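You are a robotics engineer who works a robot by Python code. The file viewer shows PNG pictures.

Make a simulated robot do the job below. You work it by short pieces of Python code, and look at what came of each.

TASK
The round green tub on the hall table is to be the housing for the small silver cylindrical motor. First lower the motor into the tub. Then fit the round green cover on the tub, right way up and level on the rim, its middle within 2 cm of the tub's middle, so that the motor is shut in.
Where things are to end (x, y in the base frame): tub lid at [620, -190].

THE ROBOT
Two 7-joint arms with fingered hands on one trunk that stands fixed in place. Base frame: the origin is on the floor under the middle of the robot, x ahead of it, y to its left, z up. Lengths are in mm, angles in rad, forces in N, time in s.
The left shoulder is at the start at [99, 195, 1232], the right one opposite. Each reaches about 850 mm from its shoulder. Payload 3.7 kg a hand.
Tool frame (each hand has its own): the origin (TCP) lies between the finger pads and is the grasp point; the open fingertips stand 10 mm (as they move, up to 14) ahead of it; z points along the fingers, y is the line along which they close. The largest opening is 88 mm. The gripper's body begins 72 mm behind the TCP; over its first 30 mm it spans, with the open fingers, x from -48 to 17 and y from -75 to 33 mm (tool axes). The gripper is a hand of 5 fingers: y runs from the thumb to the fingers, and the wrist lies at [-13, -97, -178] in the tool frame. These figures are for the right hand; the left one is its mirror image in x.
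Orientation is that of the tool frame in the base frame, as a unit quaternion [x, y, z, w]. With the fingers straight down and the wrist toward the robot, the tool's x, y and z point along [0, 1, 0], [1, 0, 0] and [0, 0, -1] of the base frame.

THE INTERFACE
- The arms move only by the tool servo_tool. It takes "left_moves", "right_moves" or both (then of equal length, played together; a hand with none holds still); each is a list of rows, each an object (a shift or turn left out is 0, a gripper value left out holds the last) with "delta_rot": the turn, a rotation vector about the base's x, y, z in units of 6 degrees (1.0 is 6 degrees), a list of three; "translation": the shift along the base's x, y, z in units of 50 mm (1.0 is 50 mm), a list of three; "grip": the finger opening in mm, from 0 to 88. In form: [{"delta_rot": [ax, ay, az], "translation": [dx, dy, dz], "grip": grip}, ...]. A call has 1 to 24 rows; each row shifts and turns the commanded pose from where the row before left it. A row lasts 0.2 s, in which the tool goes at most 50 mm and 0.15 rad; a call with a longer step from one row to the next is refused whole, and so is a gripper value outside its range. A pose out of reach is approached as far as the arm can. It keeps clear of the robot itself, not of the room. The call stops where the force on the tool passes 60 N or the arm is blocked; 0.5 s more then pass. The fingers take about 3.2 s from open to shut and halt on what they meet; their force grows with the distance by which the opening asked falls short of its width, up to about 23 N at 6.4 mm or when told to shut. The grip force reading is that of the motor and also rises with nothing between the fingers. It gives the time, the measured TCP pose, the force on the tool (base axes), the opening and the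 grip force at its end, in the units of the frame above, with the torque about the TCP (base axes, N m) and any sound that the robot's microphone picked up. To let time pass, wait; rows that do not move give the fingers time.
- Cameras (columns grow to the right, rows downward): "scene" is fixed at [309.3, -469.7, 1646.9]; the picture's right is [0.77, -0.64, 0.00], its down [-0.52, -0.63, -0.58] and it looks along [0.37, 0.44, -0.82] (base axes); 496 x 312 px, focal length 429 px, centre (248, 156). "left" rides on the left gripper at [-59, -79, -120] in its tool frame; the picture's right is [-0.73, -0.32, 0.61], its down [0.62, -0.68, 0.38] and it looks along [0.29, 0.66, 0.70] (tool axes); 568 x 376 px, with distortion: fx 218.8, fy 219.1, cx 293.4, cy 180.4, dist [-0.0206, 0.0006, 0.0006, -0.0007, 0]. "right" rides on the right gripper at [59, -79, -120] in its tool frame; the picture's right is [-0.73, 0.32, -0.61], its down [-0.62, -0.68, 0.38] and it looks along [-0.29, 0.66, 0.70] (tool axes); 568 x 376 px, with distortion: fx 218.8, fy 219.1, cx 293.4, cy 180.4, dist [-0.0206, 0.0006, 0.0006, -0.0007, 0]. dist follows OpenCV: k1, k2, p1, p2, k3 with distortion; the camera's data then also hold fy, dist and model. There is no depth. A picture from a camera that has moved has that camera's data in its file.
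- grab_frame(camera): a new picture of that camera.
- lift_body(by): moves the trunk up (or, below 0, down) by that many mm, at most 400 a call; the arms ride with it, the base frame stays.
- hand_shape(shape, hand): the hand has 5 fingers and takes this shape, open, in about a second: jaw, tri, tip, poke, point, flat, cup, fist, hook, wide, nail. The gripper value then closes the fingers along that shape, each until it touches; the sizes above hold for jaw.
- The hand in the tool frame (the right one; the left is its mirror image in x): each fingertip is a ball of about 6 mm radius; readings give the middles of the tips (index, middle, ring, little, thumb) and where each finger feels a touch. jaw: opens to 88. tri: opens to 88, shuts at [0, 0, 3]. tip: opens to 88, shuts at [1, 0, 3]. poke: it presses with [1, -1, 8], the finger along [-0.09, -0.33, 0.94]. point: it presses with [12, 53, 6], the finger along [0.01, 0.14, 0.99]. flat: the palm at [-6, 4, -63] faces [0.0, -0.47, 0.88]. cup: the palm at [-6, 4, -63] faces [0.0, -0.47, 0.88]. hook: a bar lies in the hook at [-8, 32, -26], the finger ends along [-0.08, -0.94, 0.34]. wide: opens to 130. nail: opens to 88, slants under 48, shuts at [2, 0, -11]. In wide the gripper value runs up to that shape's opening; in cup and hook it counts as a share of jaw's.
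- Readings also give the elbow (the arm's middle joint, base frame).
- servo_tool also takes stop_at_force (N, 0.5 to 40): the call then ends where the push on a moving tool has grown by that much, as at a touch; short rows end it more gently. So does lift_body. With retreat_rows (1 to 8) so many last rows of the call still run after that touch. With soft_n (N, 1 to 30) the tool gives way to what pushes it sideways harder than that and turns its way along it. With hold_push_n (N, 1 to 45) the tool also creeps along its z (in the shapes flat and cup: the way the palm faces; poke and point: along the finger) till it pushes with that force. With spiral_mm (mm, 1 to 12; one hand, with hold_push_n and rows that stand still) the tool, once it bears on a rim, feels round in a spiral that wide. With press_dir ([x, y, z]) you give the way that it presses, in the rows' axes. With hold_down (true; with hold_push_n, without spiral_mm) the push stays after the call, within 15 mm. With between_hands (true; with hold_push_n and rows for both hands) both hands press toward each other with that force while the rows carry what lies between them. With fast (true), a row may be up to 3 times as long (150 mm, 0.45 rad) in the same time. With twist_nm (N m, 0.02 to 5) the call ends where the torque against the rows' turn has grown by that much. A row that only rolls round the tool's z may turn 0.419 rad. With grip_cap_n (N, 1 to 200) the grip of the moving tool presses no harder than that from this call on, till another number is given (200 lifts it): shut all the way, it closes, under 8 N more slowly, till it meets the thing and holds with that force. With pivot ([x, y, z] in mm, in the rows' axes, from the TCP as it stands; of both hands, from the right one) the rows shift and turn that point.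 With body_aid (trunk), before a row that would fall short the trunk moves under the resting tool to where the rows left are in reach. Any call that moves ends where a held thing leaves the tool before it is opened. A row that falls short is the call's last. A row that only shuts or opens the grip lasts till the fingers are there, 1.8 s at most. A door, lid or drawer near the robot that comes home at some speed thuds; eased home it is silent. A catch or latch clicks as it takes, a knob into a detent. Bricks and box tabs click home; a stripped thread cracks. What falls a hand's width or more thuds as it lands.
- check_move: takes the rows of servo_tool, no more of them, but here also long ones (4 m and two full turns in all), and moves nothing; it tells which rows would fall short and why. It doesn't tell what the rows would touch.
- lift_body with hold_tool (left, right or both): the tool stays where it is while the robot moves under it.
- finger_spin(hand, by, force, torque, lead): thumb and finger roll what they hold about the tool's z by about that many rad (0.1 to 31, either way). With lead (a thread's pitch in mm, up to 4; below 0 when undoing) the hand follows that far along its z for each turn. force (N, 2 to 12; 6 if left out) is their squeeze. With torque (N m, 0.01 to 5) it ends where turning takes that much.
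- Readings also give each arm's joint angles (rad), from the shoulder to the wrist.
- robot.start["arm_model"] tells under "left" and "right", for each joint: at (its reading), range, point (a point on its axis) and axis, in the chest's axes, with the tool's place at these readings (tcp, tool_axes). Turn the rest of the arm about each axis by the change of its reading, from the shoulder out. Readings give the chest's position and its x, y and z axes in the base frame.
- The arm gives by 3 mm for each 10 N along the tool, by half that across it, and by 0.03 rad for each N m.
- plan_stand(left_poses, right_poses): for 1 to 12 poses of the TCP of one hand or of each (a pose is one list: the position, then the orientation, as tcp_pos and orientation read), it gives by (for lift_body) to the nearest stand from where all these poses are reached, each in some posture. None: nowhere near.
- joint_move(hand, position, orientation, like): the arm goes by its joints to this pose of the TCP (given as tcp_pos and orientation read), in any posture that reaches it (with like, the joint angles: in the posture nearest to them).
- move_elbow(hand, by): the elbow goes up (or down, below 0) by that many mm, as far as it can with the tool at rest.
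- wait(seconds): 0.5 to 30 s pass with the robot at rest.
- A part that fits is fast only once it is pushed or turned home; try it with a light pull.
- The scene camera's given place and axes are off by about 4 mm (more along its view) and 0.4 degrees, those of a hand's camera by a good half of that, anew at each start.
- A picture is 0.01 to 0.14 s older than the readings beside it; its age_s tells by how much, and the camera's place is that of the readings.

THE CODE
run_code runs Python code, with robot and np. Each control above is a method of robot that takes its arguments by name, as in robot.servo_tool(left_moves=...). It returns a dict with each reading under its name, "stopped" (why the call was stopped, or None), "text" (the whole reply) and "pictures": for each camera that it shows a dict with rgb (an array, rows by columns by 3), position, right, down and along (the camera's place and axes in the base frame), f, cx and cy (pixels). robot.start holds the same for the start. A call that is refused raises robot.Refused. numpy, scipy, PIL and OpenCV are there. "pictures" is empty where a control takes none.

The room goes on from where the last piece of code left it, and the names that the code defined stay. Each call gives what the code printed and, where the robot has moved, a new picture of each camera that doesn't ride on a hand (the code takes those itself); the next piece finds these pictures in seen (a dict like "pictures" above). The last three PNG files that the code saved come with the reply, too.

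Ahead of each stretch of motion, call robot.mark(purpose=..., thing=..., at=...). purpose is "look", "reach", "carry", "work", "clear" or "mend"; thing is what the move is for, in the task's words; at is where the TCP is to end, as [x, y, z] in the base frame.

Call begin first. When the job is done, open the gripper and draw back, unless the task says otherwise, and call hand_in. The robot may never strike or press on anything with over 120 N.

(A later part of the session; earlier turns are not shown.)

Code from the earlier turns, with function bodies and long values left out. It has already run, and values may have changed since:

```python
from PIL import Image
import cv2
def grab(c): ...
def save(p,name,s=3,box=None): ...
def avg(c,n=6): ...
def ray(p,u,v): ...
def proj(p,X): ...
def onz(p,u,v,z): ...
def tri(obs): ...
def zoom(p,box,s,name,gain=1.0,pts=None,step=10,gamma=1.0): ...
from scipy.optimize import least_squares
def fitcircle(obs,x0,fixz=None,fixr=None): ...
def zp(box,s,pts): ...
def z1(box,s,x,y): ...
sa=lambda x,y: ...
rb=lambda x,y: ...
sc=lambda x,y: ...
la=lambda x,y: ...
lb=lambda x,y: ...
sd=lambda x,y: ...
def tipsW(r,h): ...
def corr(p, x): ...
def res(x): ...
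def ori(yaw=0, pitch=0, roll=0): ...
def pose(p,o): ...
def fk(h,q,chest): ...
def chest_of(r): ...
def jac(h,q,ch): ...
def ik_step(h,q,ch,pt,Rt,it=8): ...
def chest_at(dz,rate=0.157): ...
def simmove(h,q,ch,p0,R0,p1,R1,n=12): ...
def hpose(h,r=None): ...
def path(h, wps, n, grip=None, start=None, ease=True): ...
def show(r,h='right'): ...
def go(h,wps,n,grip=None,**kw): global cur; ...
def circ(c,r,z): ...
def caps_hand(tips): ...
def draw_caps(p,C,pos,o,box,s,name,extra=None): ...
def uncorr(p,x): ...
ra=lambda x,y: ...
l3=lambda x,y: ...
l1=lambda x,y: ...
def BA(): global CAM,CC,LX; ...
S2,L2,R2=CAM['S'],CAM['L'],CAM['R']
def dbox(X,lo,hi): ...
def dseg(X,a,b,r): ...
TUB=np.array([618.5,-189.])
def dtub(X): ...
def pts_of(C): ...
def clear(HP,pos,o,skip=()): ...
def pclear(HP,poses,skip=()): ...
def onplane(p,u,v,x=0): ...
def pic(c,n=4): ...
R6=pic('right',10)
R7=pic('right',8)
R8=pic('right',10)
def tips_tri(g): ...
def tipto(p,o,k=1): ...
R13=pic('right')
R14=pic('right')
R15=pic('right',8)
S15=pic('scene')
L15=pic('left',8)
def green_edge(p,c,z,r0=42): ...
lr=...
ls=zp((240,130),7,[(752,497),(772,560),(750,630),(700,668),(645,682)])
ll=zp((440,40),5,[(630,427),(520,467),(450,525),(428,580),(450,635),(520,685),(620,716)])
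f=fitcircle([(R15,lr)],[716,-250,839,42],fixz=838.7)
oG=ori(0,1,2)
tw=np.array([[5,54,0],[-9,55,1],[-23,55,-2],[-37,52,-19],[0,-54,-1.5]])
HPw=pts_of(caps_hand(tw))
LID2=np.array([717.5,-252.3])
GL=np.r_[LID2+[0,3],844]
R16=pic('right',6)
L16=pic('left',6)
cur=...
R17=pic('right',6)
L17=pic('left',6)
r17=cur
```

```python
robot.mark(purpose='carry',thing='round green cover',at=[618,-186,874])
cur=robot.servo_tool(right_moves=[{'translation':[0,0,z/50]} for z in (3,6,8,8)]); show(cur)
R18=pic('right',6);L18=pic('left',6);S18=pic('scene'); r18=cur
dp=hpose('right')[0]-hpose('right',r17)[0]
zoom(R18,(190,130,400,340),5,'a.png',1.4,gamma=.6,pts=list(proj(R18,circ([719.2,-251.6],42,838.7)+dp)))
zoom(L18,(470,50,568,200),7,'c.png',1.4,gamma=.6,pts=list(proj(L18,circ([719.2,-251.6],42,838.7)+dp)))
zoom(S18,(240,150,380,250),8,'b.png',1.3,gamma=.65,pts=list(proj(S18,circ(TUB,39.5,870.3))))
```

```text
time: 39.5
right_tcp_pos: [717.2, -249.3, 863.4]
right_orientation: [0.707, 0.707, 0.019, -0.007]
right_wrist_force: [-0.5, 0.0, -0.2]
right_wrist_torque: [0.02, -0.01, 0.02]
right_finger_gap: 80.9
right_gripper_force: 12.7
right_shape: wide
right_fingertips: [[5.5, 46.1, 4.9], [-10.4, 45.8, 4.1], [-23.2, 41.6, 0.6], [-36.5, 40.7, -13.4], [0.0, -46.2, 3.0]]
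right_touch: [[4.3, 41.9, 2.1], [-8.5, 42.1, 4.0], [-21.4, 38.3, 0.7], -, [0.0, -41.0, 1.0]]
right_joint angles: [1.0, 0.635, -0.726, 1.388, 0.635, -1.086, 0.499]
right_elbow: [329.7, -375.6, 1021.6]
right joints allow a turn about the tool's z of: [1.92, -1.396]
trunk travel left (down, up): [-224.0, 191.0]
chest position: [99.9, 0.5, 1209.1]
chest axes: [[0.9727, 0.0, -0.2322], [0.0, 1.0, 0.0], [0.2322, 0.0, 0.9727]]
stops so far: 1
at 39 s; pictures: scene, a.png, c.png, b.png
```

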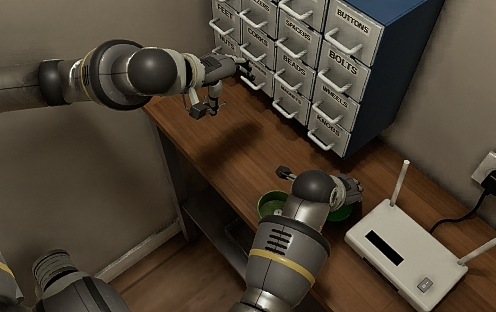

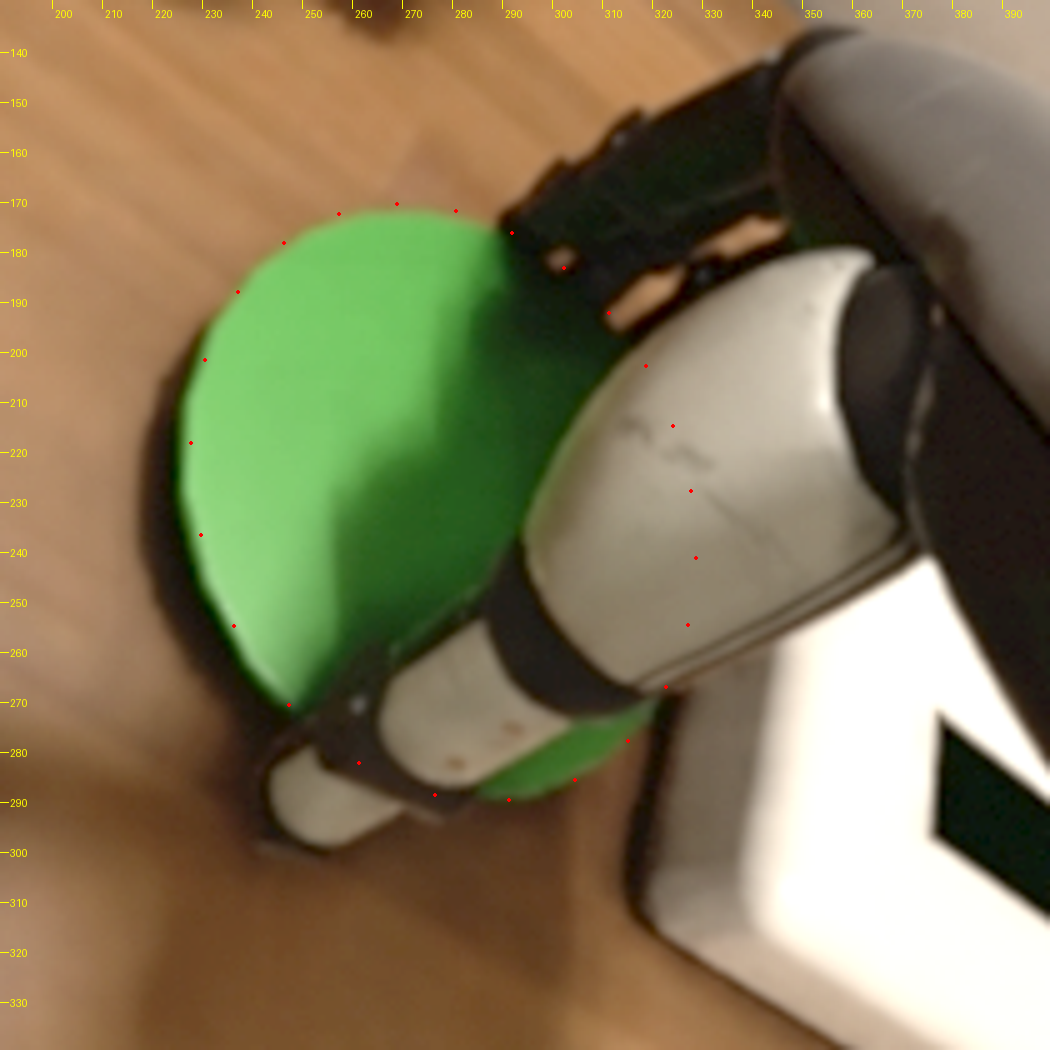

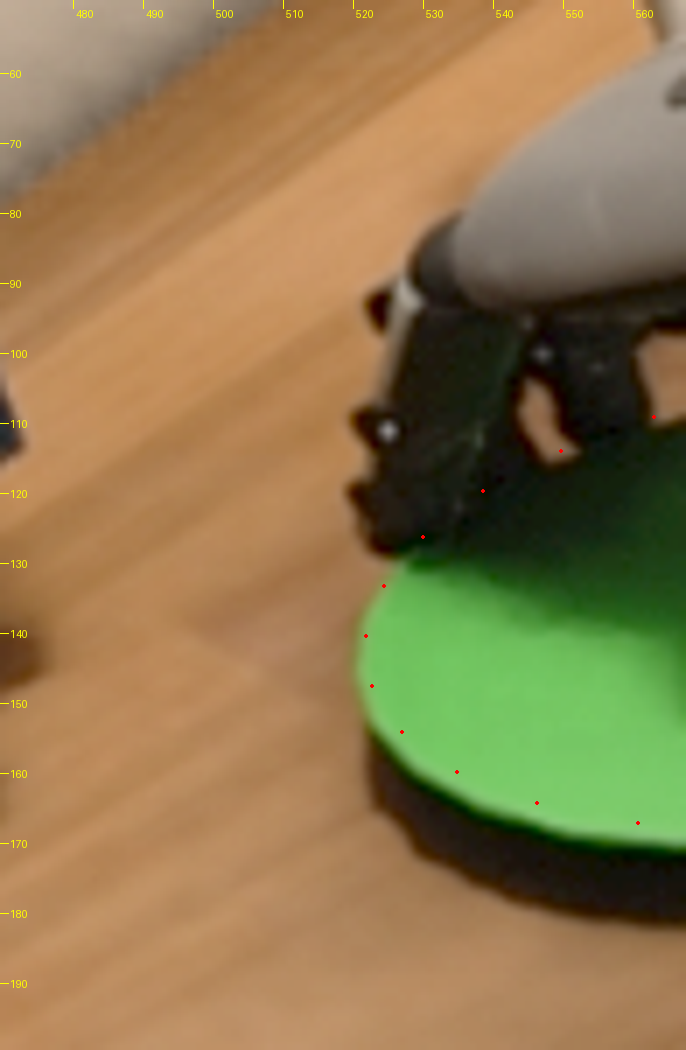

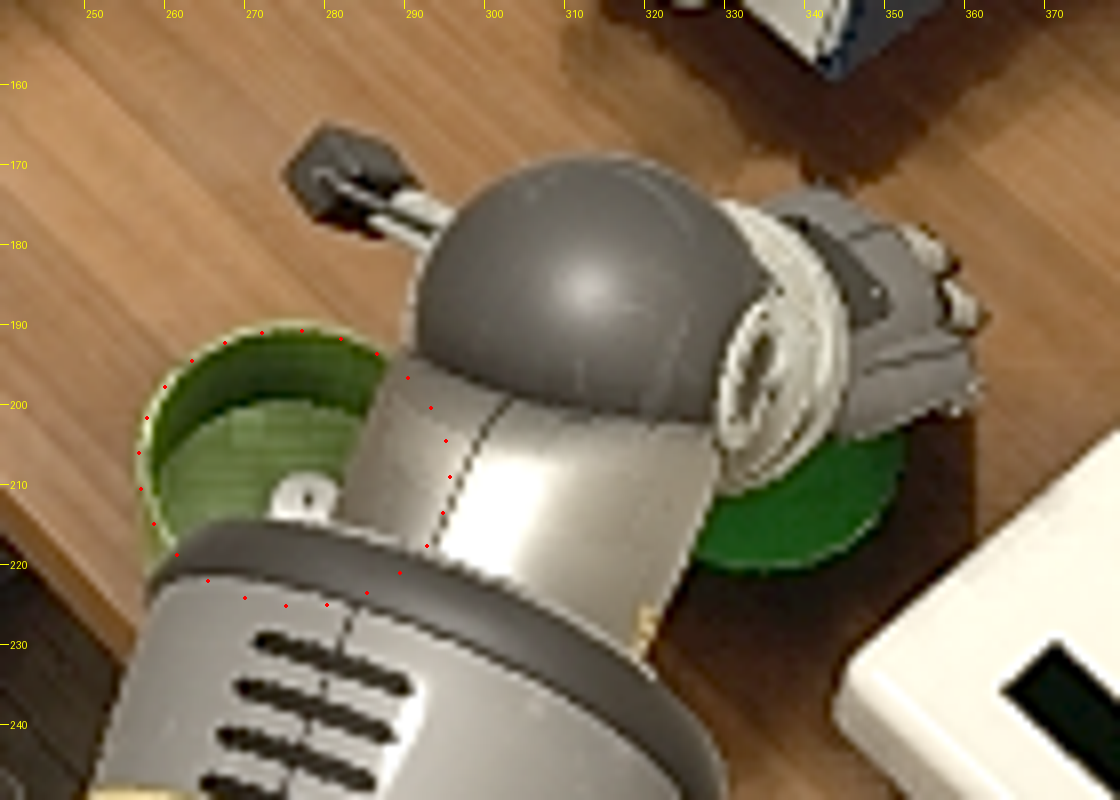

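```python
p,oG=hpose('right')
lr=zp((190,130),5,[(495,228),(400,209),(310,230),(240,280),(197,355),(181,440),(190,540),(225,630),(285,710),(500,800),(570,784),(630,742),(655,707)])
ll=zp((470,50),7,[(395,570),(360,630),(365,715),(420,783),(520,823),(620,842),(680,846),(555,463)])
ls=zp((240,150),8,[(903,445),(890,510),(840,555),(770,572),(705,563)])
print(fitcircle([(R18,lr),(L18,ll),(S18,ls)],[717,-251,861,42])); print(fitcircle([(R18,lr)],[717,-251,861,42],fixr=42.2))
f=fitcircle([(R18,lr),(L18,ll),(S18,ls)],[717,-251,861,42])[0]; OFF=f[:3]-p; print(OFF)
r14=zp((0,0),2,[(355,125),(255,157),(213,240),(232,325),(310,405),(420,440),(520,408),(565,310),(528,210),(440,140)])
r8_=zp((190,110),5,[(480,218),(385,258),(330,360),(318,480),(535,848),(590,830),(545,240)])
r7_=zp((170,130),5,[(380,180),(285,215),(215,320),(197,440),(430,716),(520,668),(480,210)])
ft=fitcircle([(R14,r14),(R8,r8_),(R7,r7_)],[618,-189,870,39.5]); print(ft)
PL=np.r_[ft[0][:2]-OFF[:2],888]
w=[([706,-243,888],oG),([660,-212,897],oG),(PL,oG)]
rows,poses=path('right',w,9); print(np.array([p for p,o in poses]).round(),pclear(pts_of(caps_hand(cur['right_fingertips'])),poses))
```

```text
(array([ 718.8, -252.6,  859.6,   43. ]), array([ 0.3, -0.7, -1.2, -0.4, -0.2, -0.2, -0.2, -0.4, -0.9, -0.7,  0.5,
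        1.3,  1.2, -0.2,  0.2,  0.9,  2.1,  1.3,  1. ,  0.7, -0.6, -1. ,
       -0.7, -1. , -1.2, -1.2]))
(array([ 717.4, -252. ,  862. ,   42. ]), array([ 0.3, -0.5, -0.8,  0.2,  0.5,  0.5,  0.5,  0.2, -0.6, -1. , -0.1,
        0.8,  0.6]))
[ 1.6 -3.3 -3.8]
(array([ 620.1, -189.3,  870. ,   39.8]), array([-0.4,  0.2, -0.6, -0.7, -1.1, -0.2, -0.9, -1.2, -0.3,  1.1, -0.2,
        0.5,  0.5, -0.6,  2.2,  2.2, -0.3,  0.1,  1. ,  1. ,  0.5, -0.1,
        0. , -0.2]))
[[ 715. -248.  872.]
 [ 710. -245.  884.]
 [ 700. -239.  891.]
 [ 684. -229.  895.]
 [ 666. -216.  897.]
 [ 650. -205.  896.]
 [ 636. -197.  894.]
 [ 625. -190.  890.]
 [ 619. -186.  888.]] {'cab': (37.0, 'prox0'), 'handle': (41.3, 'prox0'), 'ant': (51.6, 'prox3'), 'router': (26.2, 'dist3'), 'tub': (7.2, 'thumb1'), 'wall': (174.8, 'prox1'), 'table': (29.5, 'thumb1')}
at 39 s; pictures: none, as the robot has not moved
```

```python
PL=np.array([618.8,-186.3,888])
go('right',[([707,-244,889],oG),([660,-212,899],oG),(PL,oG)],9)
R19=pic('right',8);L19=pic('left',6);S19=pic('scene',8); r19=cur
p,_=hpose('right')
zoom(R19,(190,130,400,340),5,'a.png',1.4,gamma=.6,pts=list(proj(R19,circ([619.5,-189.3],41,870.2))))
zoom(L19,(500,150,568,320),6,'c.png',1.4,gamma=.6)
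zoom(S19,(235,165,325,245),12,'b.png',1.3,gamma=.65,pts=list(proj(S19,circ([619.5,-189.3],42,p[2]-2))))
```

```text
time: 41.7
right_tcp_pos: [619.2, -187.0, 886.8]
right_orientation: [0.707, 0.707, 0.018, -0.006]
right_wrist_force: [-1.0, 0.3, -0.5]
right_wrist_torque: [0.01, 0.01, 0.01]
right_finger_gap: 79.9
right_gripper_force: 12.3
right_shape: wide
right_fingertips: [[4.7, 44.9, 4.2], [-9.1, 46.0, 4.6], [-22.3, 40.3, -0.5], [-36.5, 40.7, -13.4], [0.0, -46.2, 3.0]]
right_touch: [[4.1, 41.5, 2.8], [-8.9, 41.5, 3.6], [-21.3, 38.3, -0.1], -, [0.6, -41.6, 0.4]]
right_joint angles: [0.852, 0.73, -0.742, 1.888, 0.51, -1.325, 0.799]
right_elbow: [291.0, -401.0, 1003.1]
right joints allow a turn about the tool's z of: [1.047, -3.491]
trunk travel left (down, up): [-224.0, 191.0]
chest position: [99.8, 0.5, 1209.1]
chest axes: [[0.9727, 0.0, -0.2321], [0.0, 1.0, 0.0], [0.2321, 0.0, 0.9727]]
stops so far: 1
at 42 s; pictures: scene, a.png, c.png, b.png
```

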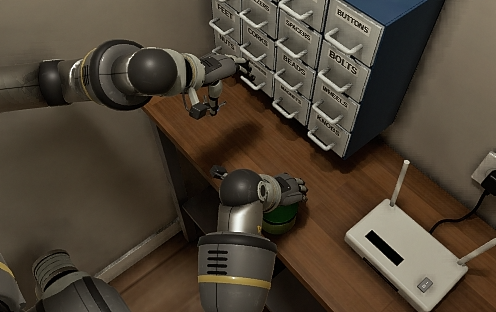

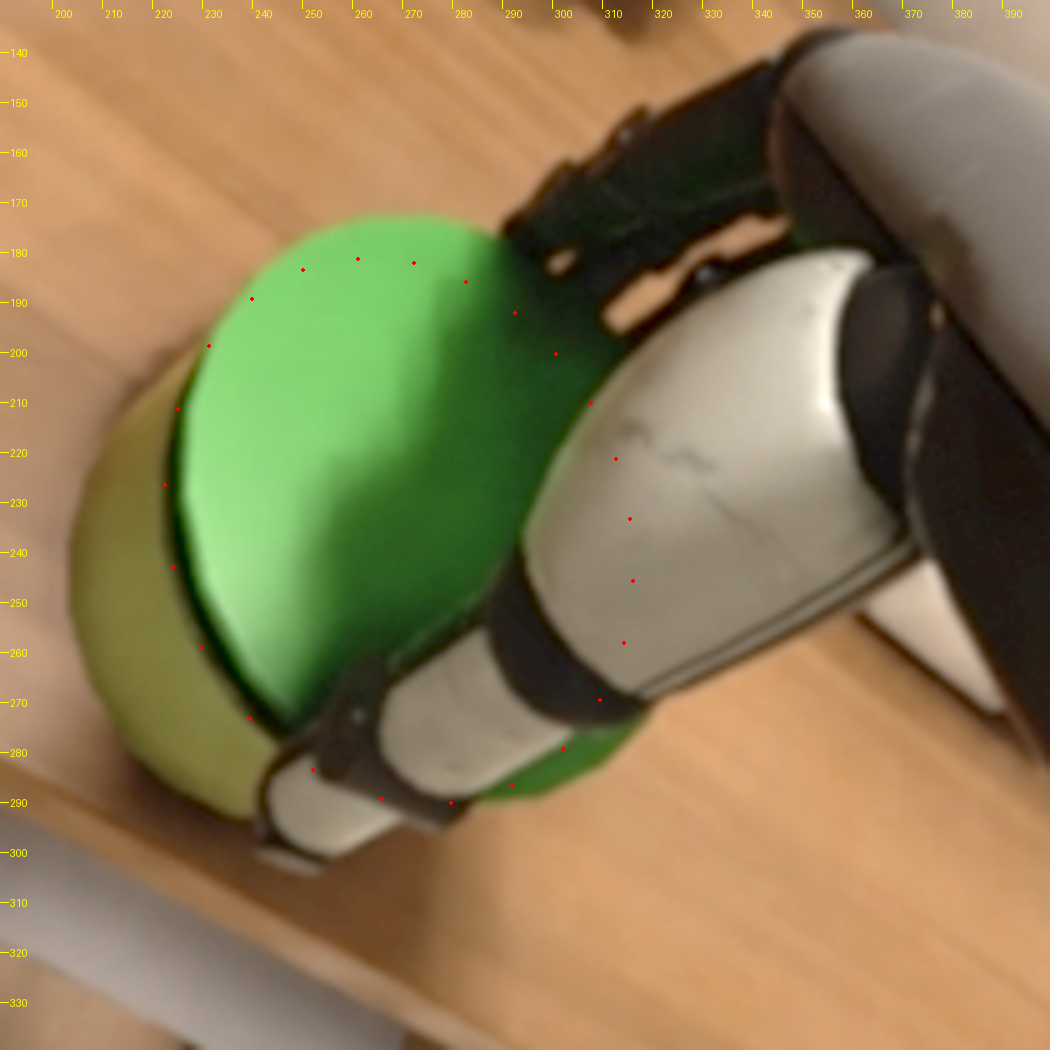

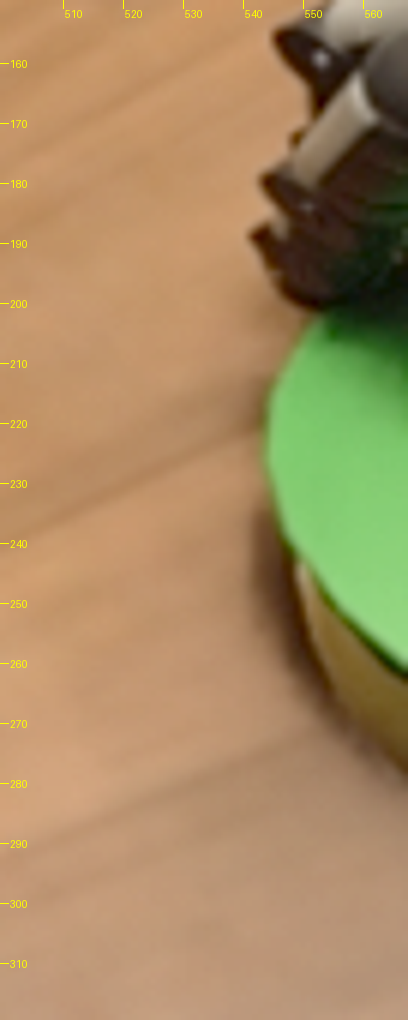

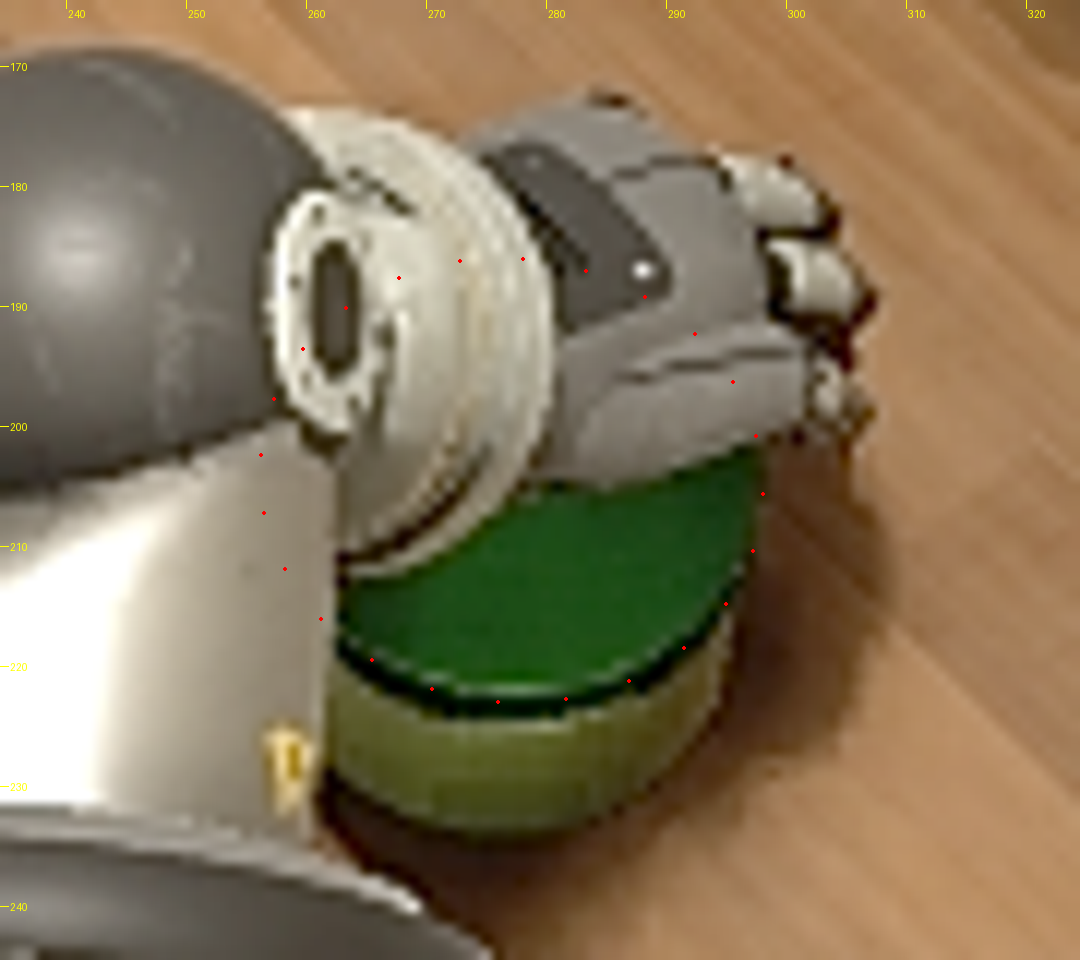

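```python
from scipy.ndimage import map_coordinates, gaussian_filter1d
def tcirc(x,r,th):
    dx,dy=r*np.cos(th),r*np.sin(th); return np.stack([x[0]+dx,x[1]+dy,x[2]+dx*np.tan(np.radians(x[3]))+dy*np.tan(np.radians(x[4]))],-1)
def snap(p,pts,c):
    # refine hand-picked edge points along the outward direction on the green channel
    a=p['rgb'].astype(float); G=a[...,1]-0.5*a[...,0]-0.3*a[...,2]; out=[]
    for u,v in pts:
        d=np.array([u,v])-c; d/=np.linalg.norm(d); s=np.arange(-3,3.01,.1)
        prof=map_coordinates(G,[v+s*d[1],u+s*d[0]],order=3,mode='nearest'); k=np.argmin(gaussian_filter1d(np.gradient(prof),4)); out.append((u+s[k]*d[0],v+s[k]*d[1]))
    return out
def fit_t(obs,x0,r=42.0):
    th=np.linspace(0,2*np.pi,720)
    obs=[(p,snap(p,pts,proj(p,x0[:3])[0])) for p,pts in obs]
    def res(x):
        out=[]
        for p,pts in obs:
            c=proj(p,tcirc(x,r,th)).astype(np.float32)
            out+=[cv2.pointPolygonTest(c,(float(u),float(v)),True) for u,v in pts]
        return np.array(out)
    x0=np.array(x0,float); s=least_squares(lambda d:res(x0+d-10),np.full(5,10.),diff_step=1e-2); return (x0+s.x-10).round(1),s.fun.std().round(2)
r17p=zp((190,130),5,[(490,218),(400,202),(310,225),(245,275),(203,355),(190,440),(200,540),(240,635),(295,700),(500,797),(570,780),(630,738)])
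l17p=zp((470,70),8,[(470,575),(432,630),(425,710),(470,790),(560,845),(680,885),(770,898)])
print('on table',fit_t([(R17,r17p),(L17,l17p)],[719,-252,838.5,0,0]))
print('lifted',fit_t([(R18,lr[:-1]),(L18,ll[:-1])],[718,-252,861,0,0]),fit_t([(R18,lr[:-1]),(L18,ll[:-1]),(S18,ls)],[718,-252,861,0,0]))
r19p=zp((190,130),5,[(490,233),(405,213),(315,235),(245,290),(200,360),(183,450),(193,545),(230,640),(285,712),(500,800),(560,785),(615,755)])
l19p=zp((500,150),6,[(315,320),(278,380),(264,450),(285,535),(335,605),(395,662)])
s19p=zp((235,165),12,[(762,480),(745,560),(690,635),(600,685),(500,697),(410,675),(345,635)])
print('over tub',fit_t([(R19,r19p),(L19,l19p)],[620,-190,885,0,0]),fit_t([(R19,r19p),(L19,l19p),(S19,s19p)],[620,-190,885,0,0]))
tb=zp((190,130),5,[(112,425),(78,495),(69,580),(90,675),(140,755),(220,812)])
sb=zp((235,165),12,[(350,790),(430,825),(510,835),(600,815),(680,770)])
print('tub base',fitcircle([(R19,tb)],[620,-190,831,41],fixz=831.5,fixr=41),fitcircle([(S19,sb)],[620,-190,831,41],fixz=831.5,fixr=41))
```

```text
on table (array([ 720.6, -252.3,  838.7,    1. ,   -3.2]), np.float64(0.44))
lifted (array([ 719.1, -252.6,  860.9,    1.4,   -5.1]), np.float64(0.52)) (array([ 718.9, -252.4,  861.2,    1. ,   -4.9]), np.float64(0.54))
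over tub (array([ 619.6, -188.9,  882.9,    3.3,   -1.2]), np.float64(0.45)) (array([ 619.5, -188.7,  883.5,    2.8,   -1.8]), np.float64(0.46))
tub base (array([ 618.8, -188.5,  831. ,   41. ]), array([ 0.4,  0.2, -0.4, -0.5, -0.1,  0.6])) (array([ 619.7, -189.6,  831. ,   41. ]), array([ 0.3, -0.1, -0.2, -0.3,  0.4]))
at 42 s; pictures: none, as the robot has not moved
```

```python
rows=[{'translation':[0,0,-4/50],'delta_rot':[1.5/6,0,0]}]+[{'translation':[0,0,-z/50]} for z in (2,1.5,1.5,1.5,1.2,1.2,1.2,1.2)]
cur=robot.servo_tool(right_moves=rows,stop_at_force=4); show(cur)
R20=pic('right',8);L20=pic('left',6);S20=pic('scene',8); r20=cur
zoom(R20,(190,130,400,340),5,'a.png',1.4,gamma=.6,pts=list(proj(R20,circ([619.3,-189.1],42,873))))
zoom(L20,(500,150,568,320),6,'c.png',1.4,gamma=.6)
zoom(S20,(235,165,325,245),12,'b.png',1.3,gamma=.65,pts=list(proj(S20,circ([619.3,-189.1],42,873))))
```

```text
time: 43.4
right_tcp_pos: [619.6, -186.8, 880.4]
right_orientation: [0.707, 0.707, 0.029, -0.014]
right_wrist_force: [0.2, -0.1, 0.7]
right_wrist_torque: [0.01, -0.04, -0.03]
right_finger_gap: 79.6
right_gripper_force: 12.1
right_shape: wide
right_fingertips: [[4.7, 44.9, 4.2], [-8.6, 45.9, 3.5], [-23.4, 41.7, 1.6], [-36.5, 40.7, -13.4], [-1.4, -46.3, 1.4]]
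right_touch: [[4.0, 40.9, 1.7], [-8.6, 41.4, 2.6], [-21.1, 38.0, 0.8], -, [0.3, -41.8, 1.4]]
right_joint angles: [0.829, 0.731, -0.731, 1.874, 0.517, -1.281, 0.799]
right_elbow: [287.3, -400.3, 1001.9]
right joints allow a turn about the tool's z of: [1.047, -3.491]
trunk travel left (down, up): [-224.0, 191.0]
chest position: [99.6, 0.5, 1209.1]
chest axes: [[0.9727, 0.0, -0.2319], [0.0, 1.0, 0.0], [0.2319, 0.0, 0.9727]]
stops so far: 1
stopped in row 6 (right hand): the force on the tool changed by as much as was asked; the commanded pose now lies on the row's line, as far along as the tool got
at 43 s; pictures: scene, a.png, c.png, b.png
```

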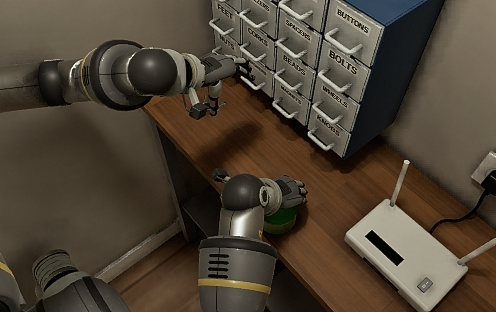

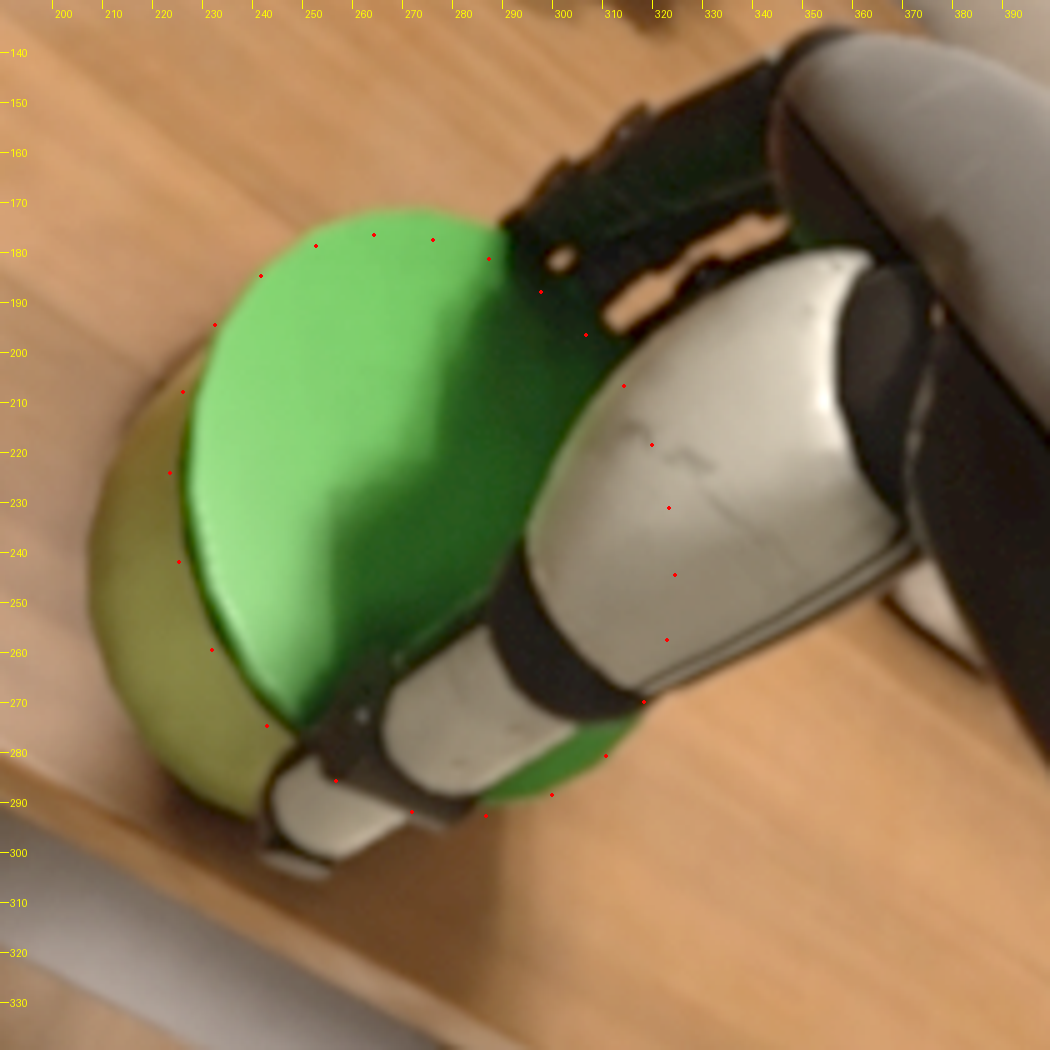

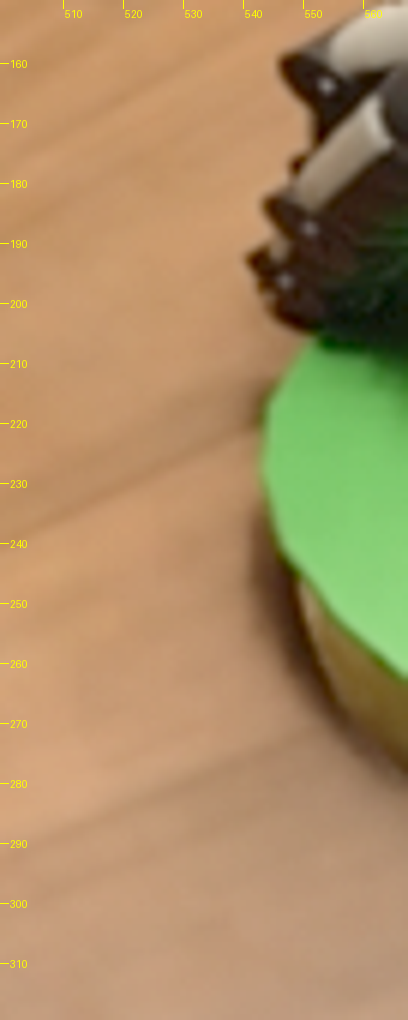

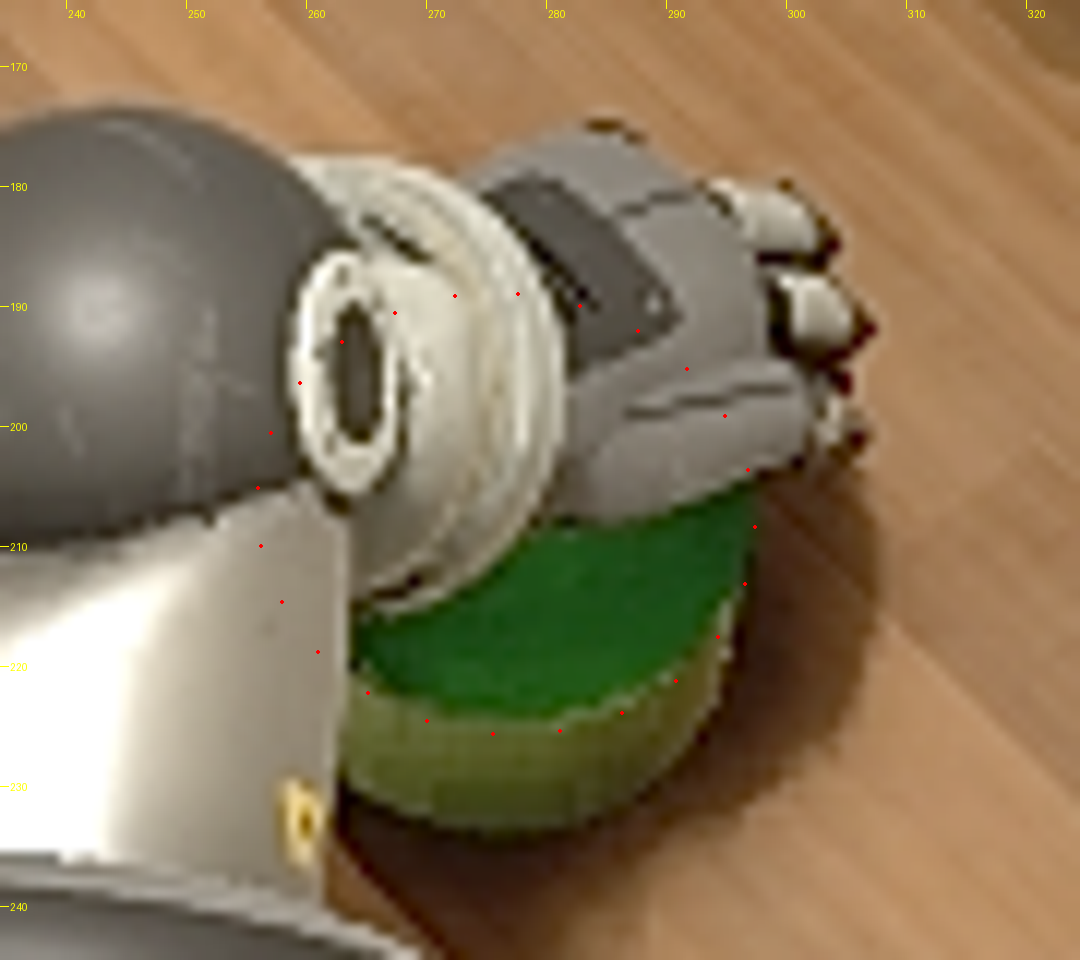

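```python
zoom(R14,(280,90,360,180),11,'a.png',1.6,gamma=.5)
zoom(R13,(280,90,360,180),11,'b.png',1.8,gamma=.45)
zoom(R18,(210,190,290,290),10,'c.png',1.8,gamma=.45)
def profile(p,c,z,ang):
    d=np.array([np.cos(ang),np.sin(ang)]); a=p['rgb'].astype(float); print('view from vertical',np.degrees(np.arctan2(np.linalg.norm(p['position'][:2]-c-42*d),p['position'][2]-z)).round())
    for h in np.arange(4,-14,-1.5):
        ths=ang+np.linspace(-.08,.08,7); uv=proj(p,np.stack([c[0]+42*np.cos(ths),c[1]+42*np.sin(ths),0*ths+z+h],1))
        print(h,[int(map_coordinates(a[...,k],uv[:,::-1].T,order=1).mean()) for k in range(3)],end='; ')
    print()
profile(R6,np.array([871.3,-179.6]),838.7,np.radians(185)); profile(R8,np.array([871.3,-179.6]),838.7,np.radians(170))
profile(R18,np.array([717.8,-252]),861.5,np.radians(135));profile(L18,np.array([719,-252.4]),859,np.radians(110))
profile(R14,np.array([728.5,-249.5]),838.7,np.radians(125))
```

```text
view from vertical 48.0
4.0 [3, 14, 2]; 2.5 [3, 15, 2]; 1.0 [6, 19, 4]; -0.5 [5, 17, 4]; -2.0 [3, 9, 1]; -3.5 [0, 2, 0]; -5.0 [0, 1, 0]; -6.5 [1, 1, 0]; -8.0 [2, 1, 0]; -9.5 [3, 2, 1]; -11.0 [3, 2, 1]; -12.5 [5, 3, 1]; 
view from vertical 69.0
4.0 [8, 17, 4]; 2.5 [6, 14, 4]; 1.0 [3, 8, 1]; -0.5 [1, 3, 0]; -2.0 [0, 1, 0]; -3.5 [1, 1, 0]; -5.0 [2, 2, 0]; -6.5 [4, 2, 1]; -8.0 [6, 3, 1]; -9.5 [7, 4, 2]; -11.0 [10, 4, 2]; -12.5 [13, 6, 2]; 
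view from vertical 25.0
4.0 [60, 110, 48]; 2.5 [59, 105, 48]; 1.0 [44, 82, 33]; -0.5 [22, 47, 13]; -2.0 [6, 19, 1]; -3.5 [1, 5, 0]; -5.0 [2, 2, 0]; -6.5 [3, 2, 0]; -8.0 [4, 2, 1]; -9.5 [5, 3, 1]; -11.0 [7, 4, 2]; -12.5 [10, 5, 2]; 
view from vertical 37.0
4.0 [44, 100, 34]; 2.5 [46, 100, 36]; 1.0 [48, 99, 38]; -0.5 [44, 87, 35]; -2.0 [26, 58, 18]; -3.5 [8, 27, 4]; -5.0 [0, 9, 0]; -6.5 [0, 3, 0]; -8.0 [1, 2, 0]; -9.5 [2, 2, 0]; -11.0 [2, 2, 0]; -12.5 [2, 1, 0]; 
view from vertical 49.0
4.0 [24, 17, 8]; 2.5 [18, 13, 5]; 1.0 [13, 10, 3]; -0.5 [10, 6, 0]; -2.0 [12, 6, 0]; -3.5 [24, 12, 4]; -5.0 [40, 24, 11]; -6.5 [54, 33, 17]; -8.0 [61, 37, 19]; -9.5 [64, 39, 19]; -11.0 [67, 41, 20]; -12.5 [68, 42, 21];
at 43 s; pictures: a.png, b.png, c.png
```

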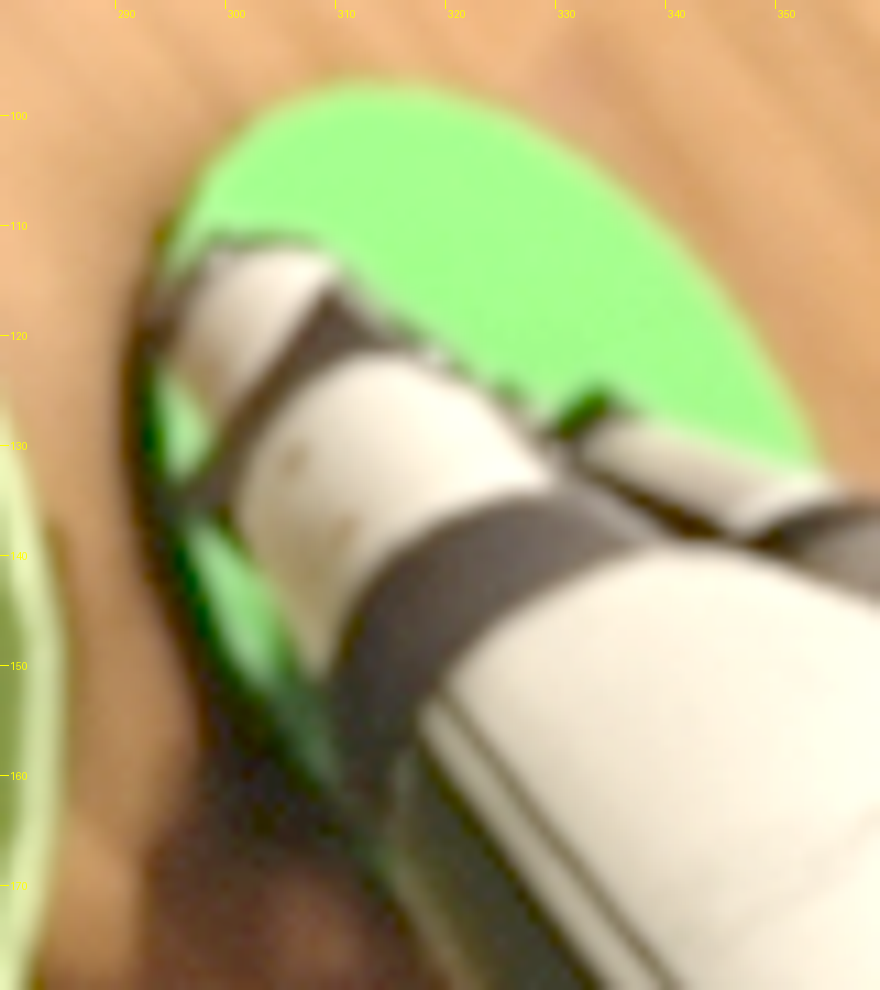

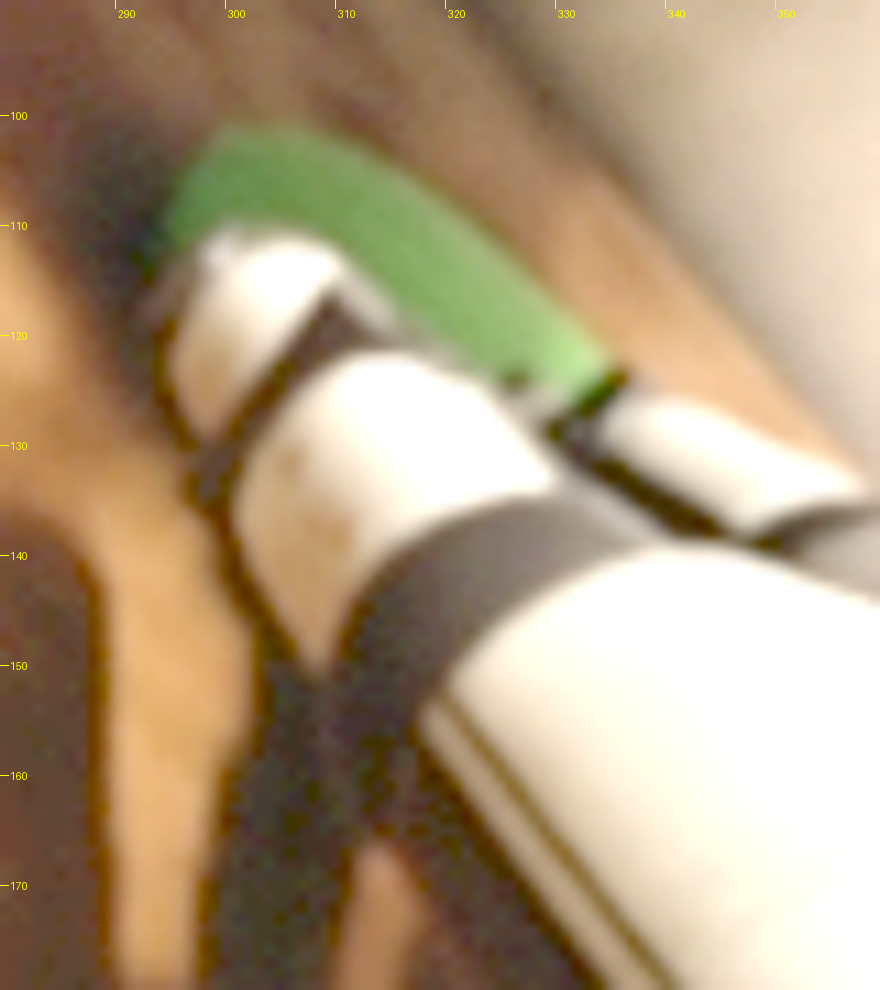

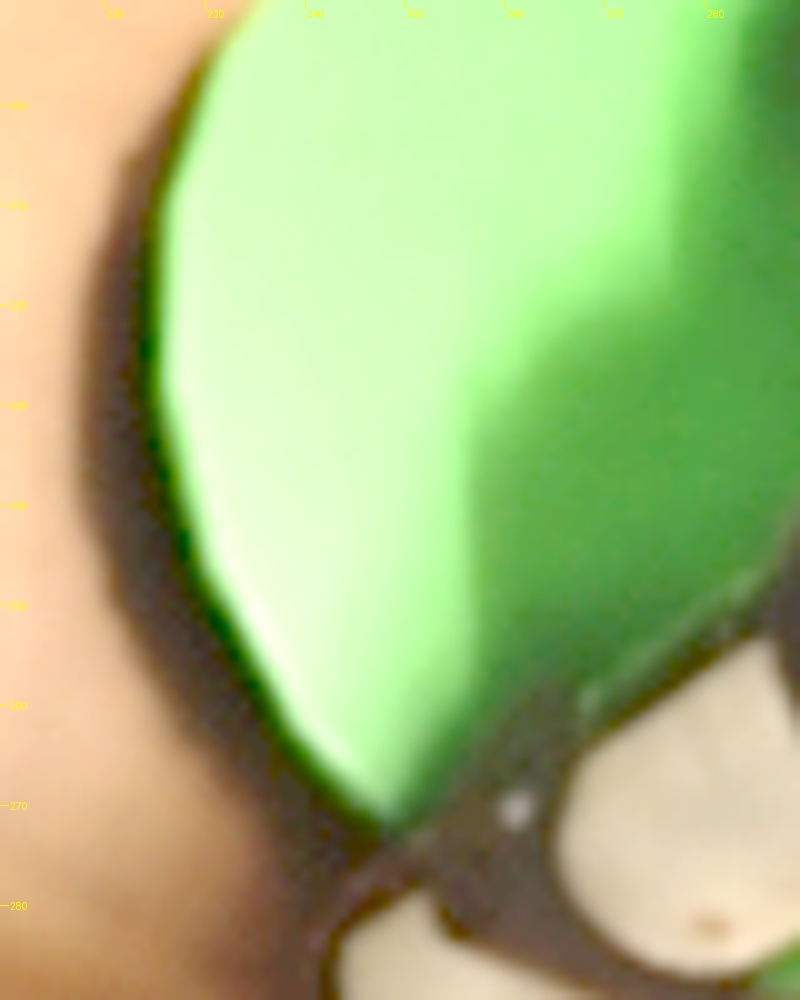

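```python
def pair(pa,pb,box,s,name,gain=1.3,gamma=.6,pts=None):
    zoom(pa,box,s,'t1.png',gain,gamma=gamma,pts=pts);a=Image.open('t1.png').copy();zoom(pb,box,s,'t1.png',gain,gamma=gamma,pts=pts);b=Image.open('t1.png').copy()
    im=Image.new('RGB',(a.width*2,a.height));im.paste(a,(0,0));im.paste(b,(a.width,0));im.save(name)
    import os; os.remove('t1.png')
pair(S2,S20,(252,186,302,238),14,'a.png')
pair(L15,L20,(535,195,568,285),11,'b.png')
pair(R19,R20,(195,165,265,300),8,'c.png')
r20p=zp((190,130),5,[(490,228),(405,208),(320,228),(250,285),(205,360),(188,450),(196,545),(232,640),(287,712),(500,801),(560,788),(615,755)])
l20p=zp((500,150),6,[(305,350),(272,405),(263,470),(282,550),(335,622),(395,672)])
s20p=zp((235,165),12,[(755,510),(738,590),(685,665),(600,705),(500,718),(420,702),(365,670)])
print(fit_t([(R20,r20p),(L20,l20p)],[620,-190,879,0,0]),fit_t([(R20,r20p),(L20,l20p),(S20,s20p)],[620,-190,879,0,0]))
```

```text
(array([ 620.6, -189.1,  877.6,    2.2,    2. ]), np.float64(0.28)) (array([ 620.6, -189. ,  877.7,    1.9,    2. ]), np.float64(0.61))
at 43 s; pictures: a.png, b.png, c.png
```

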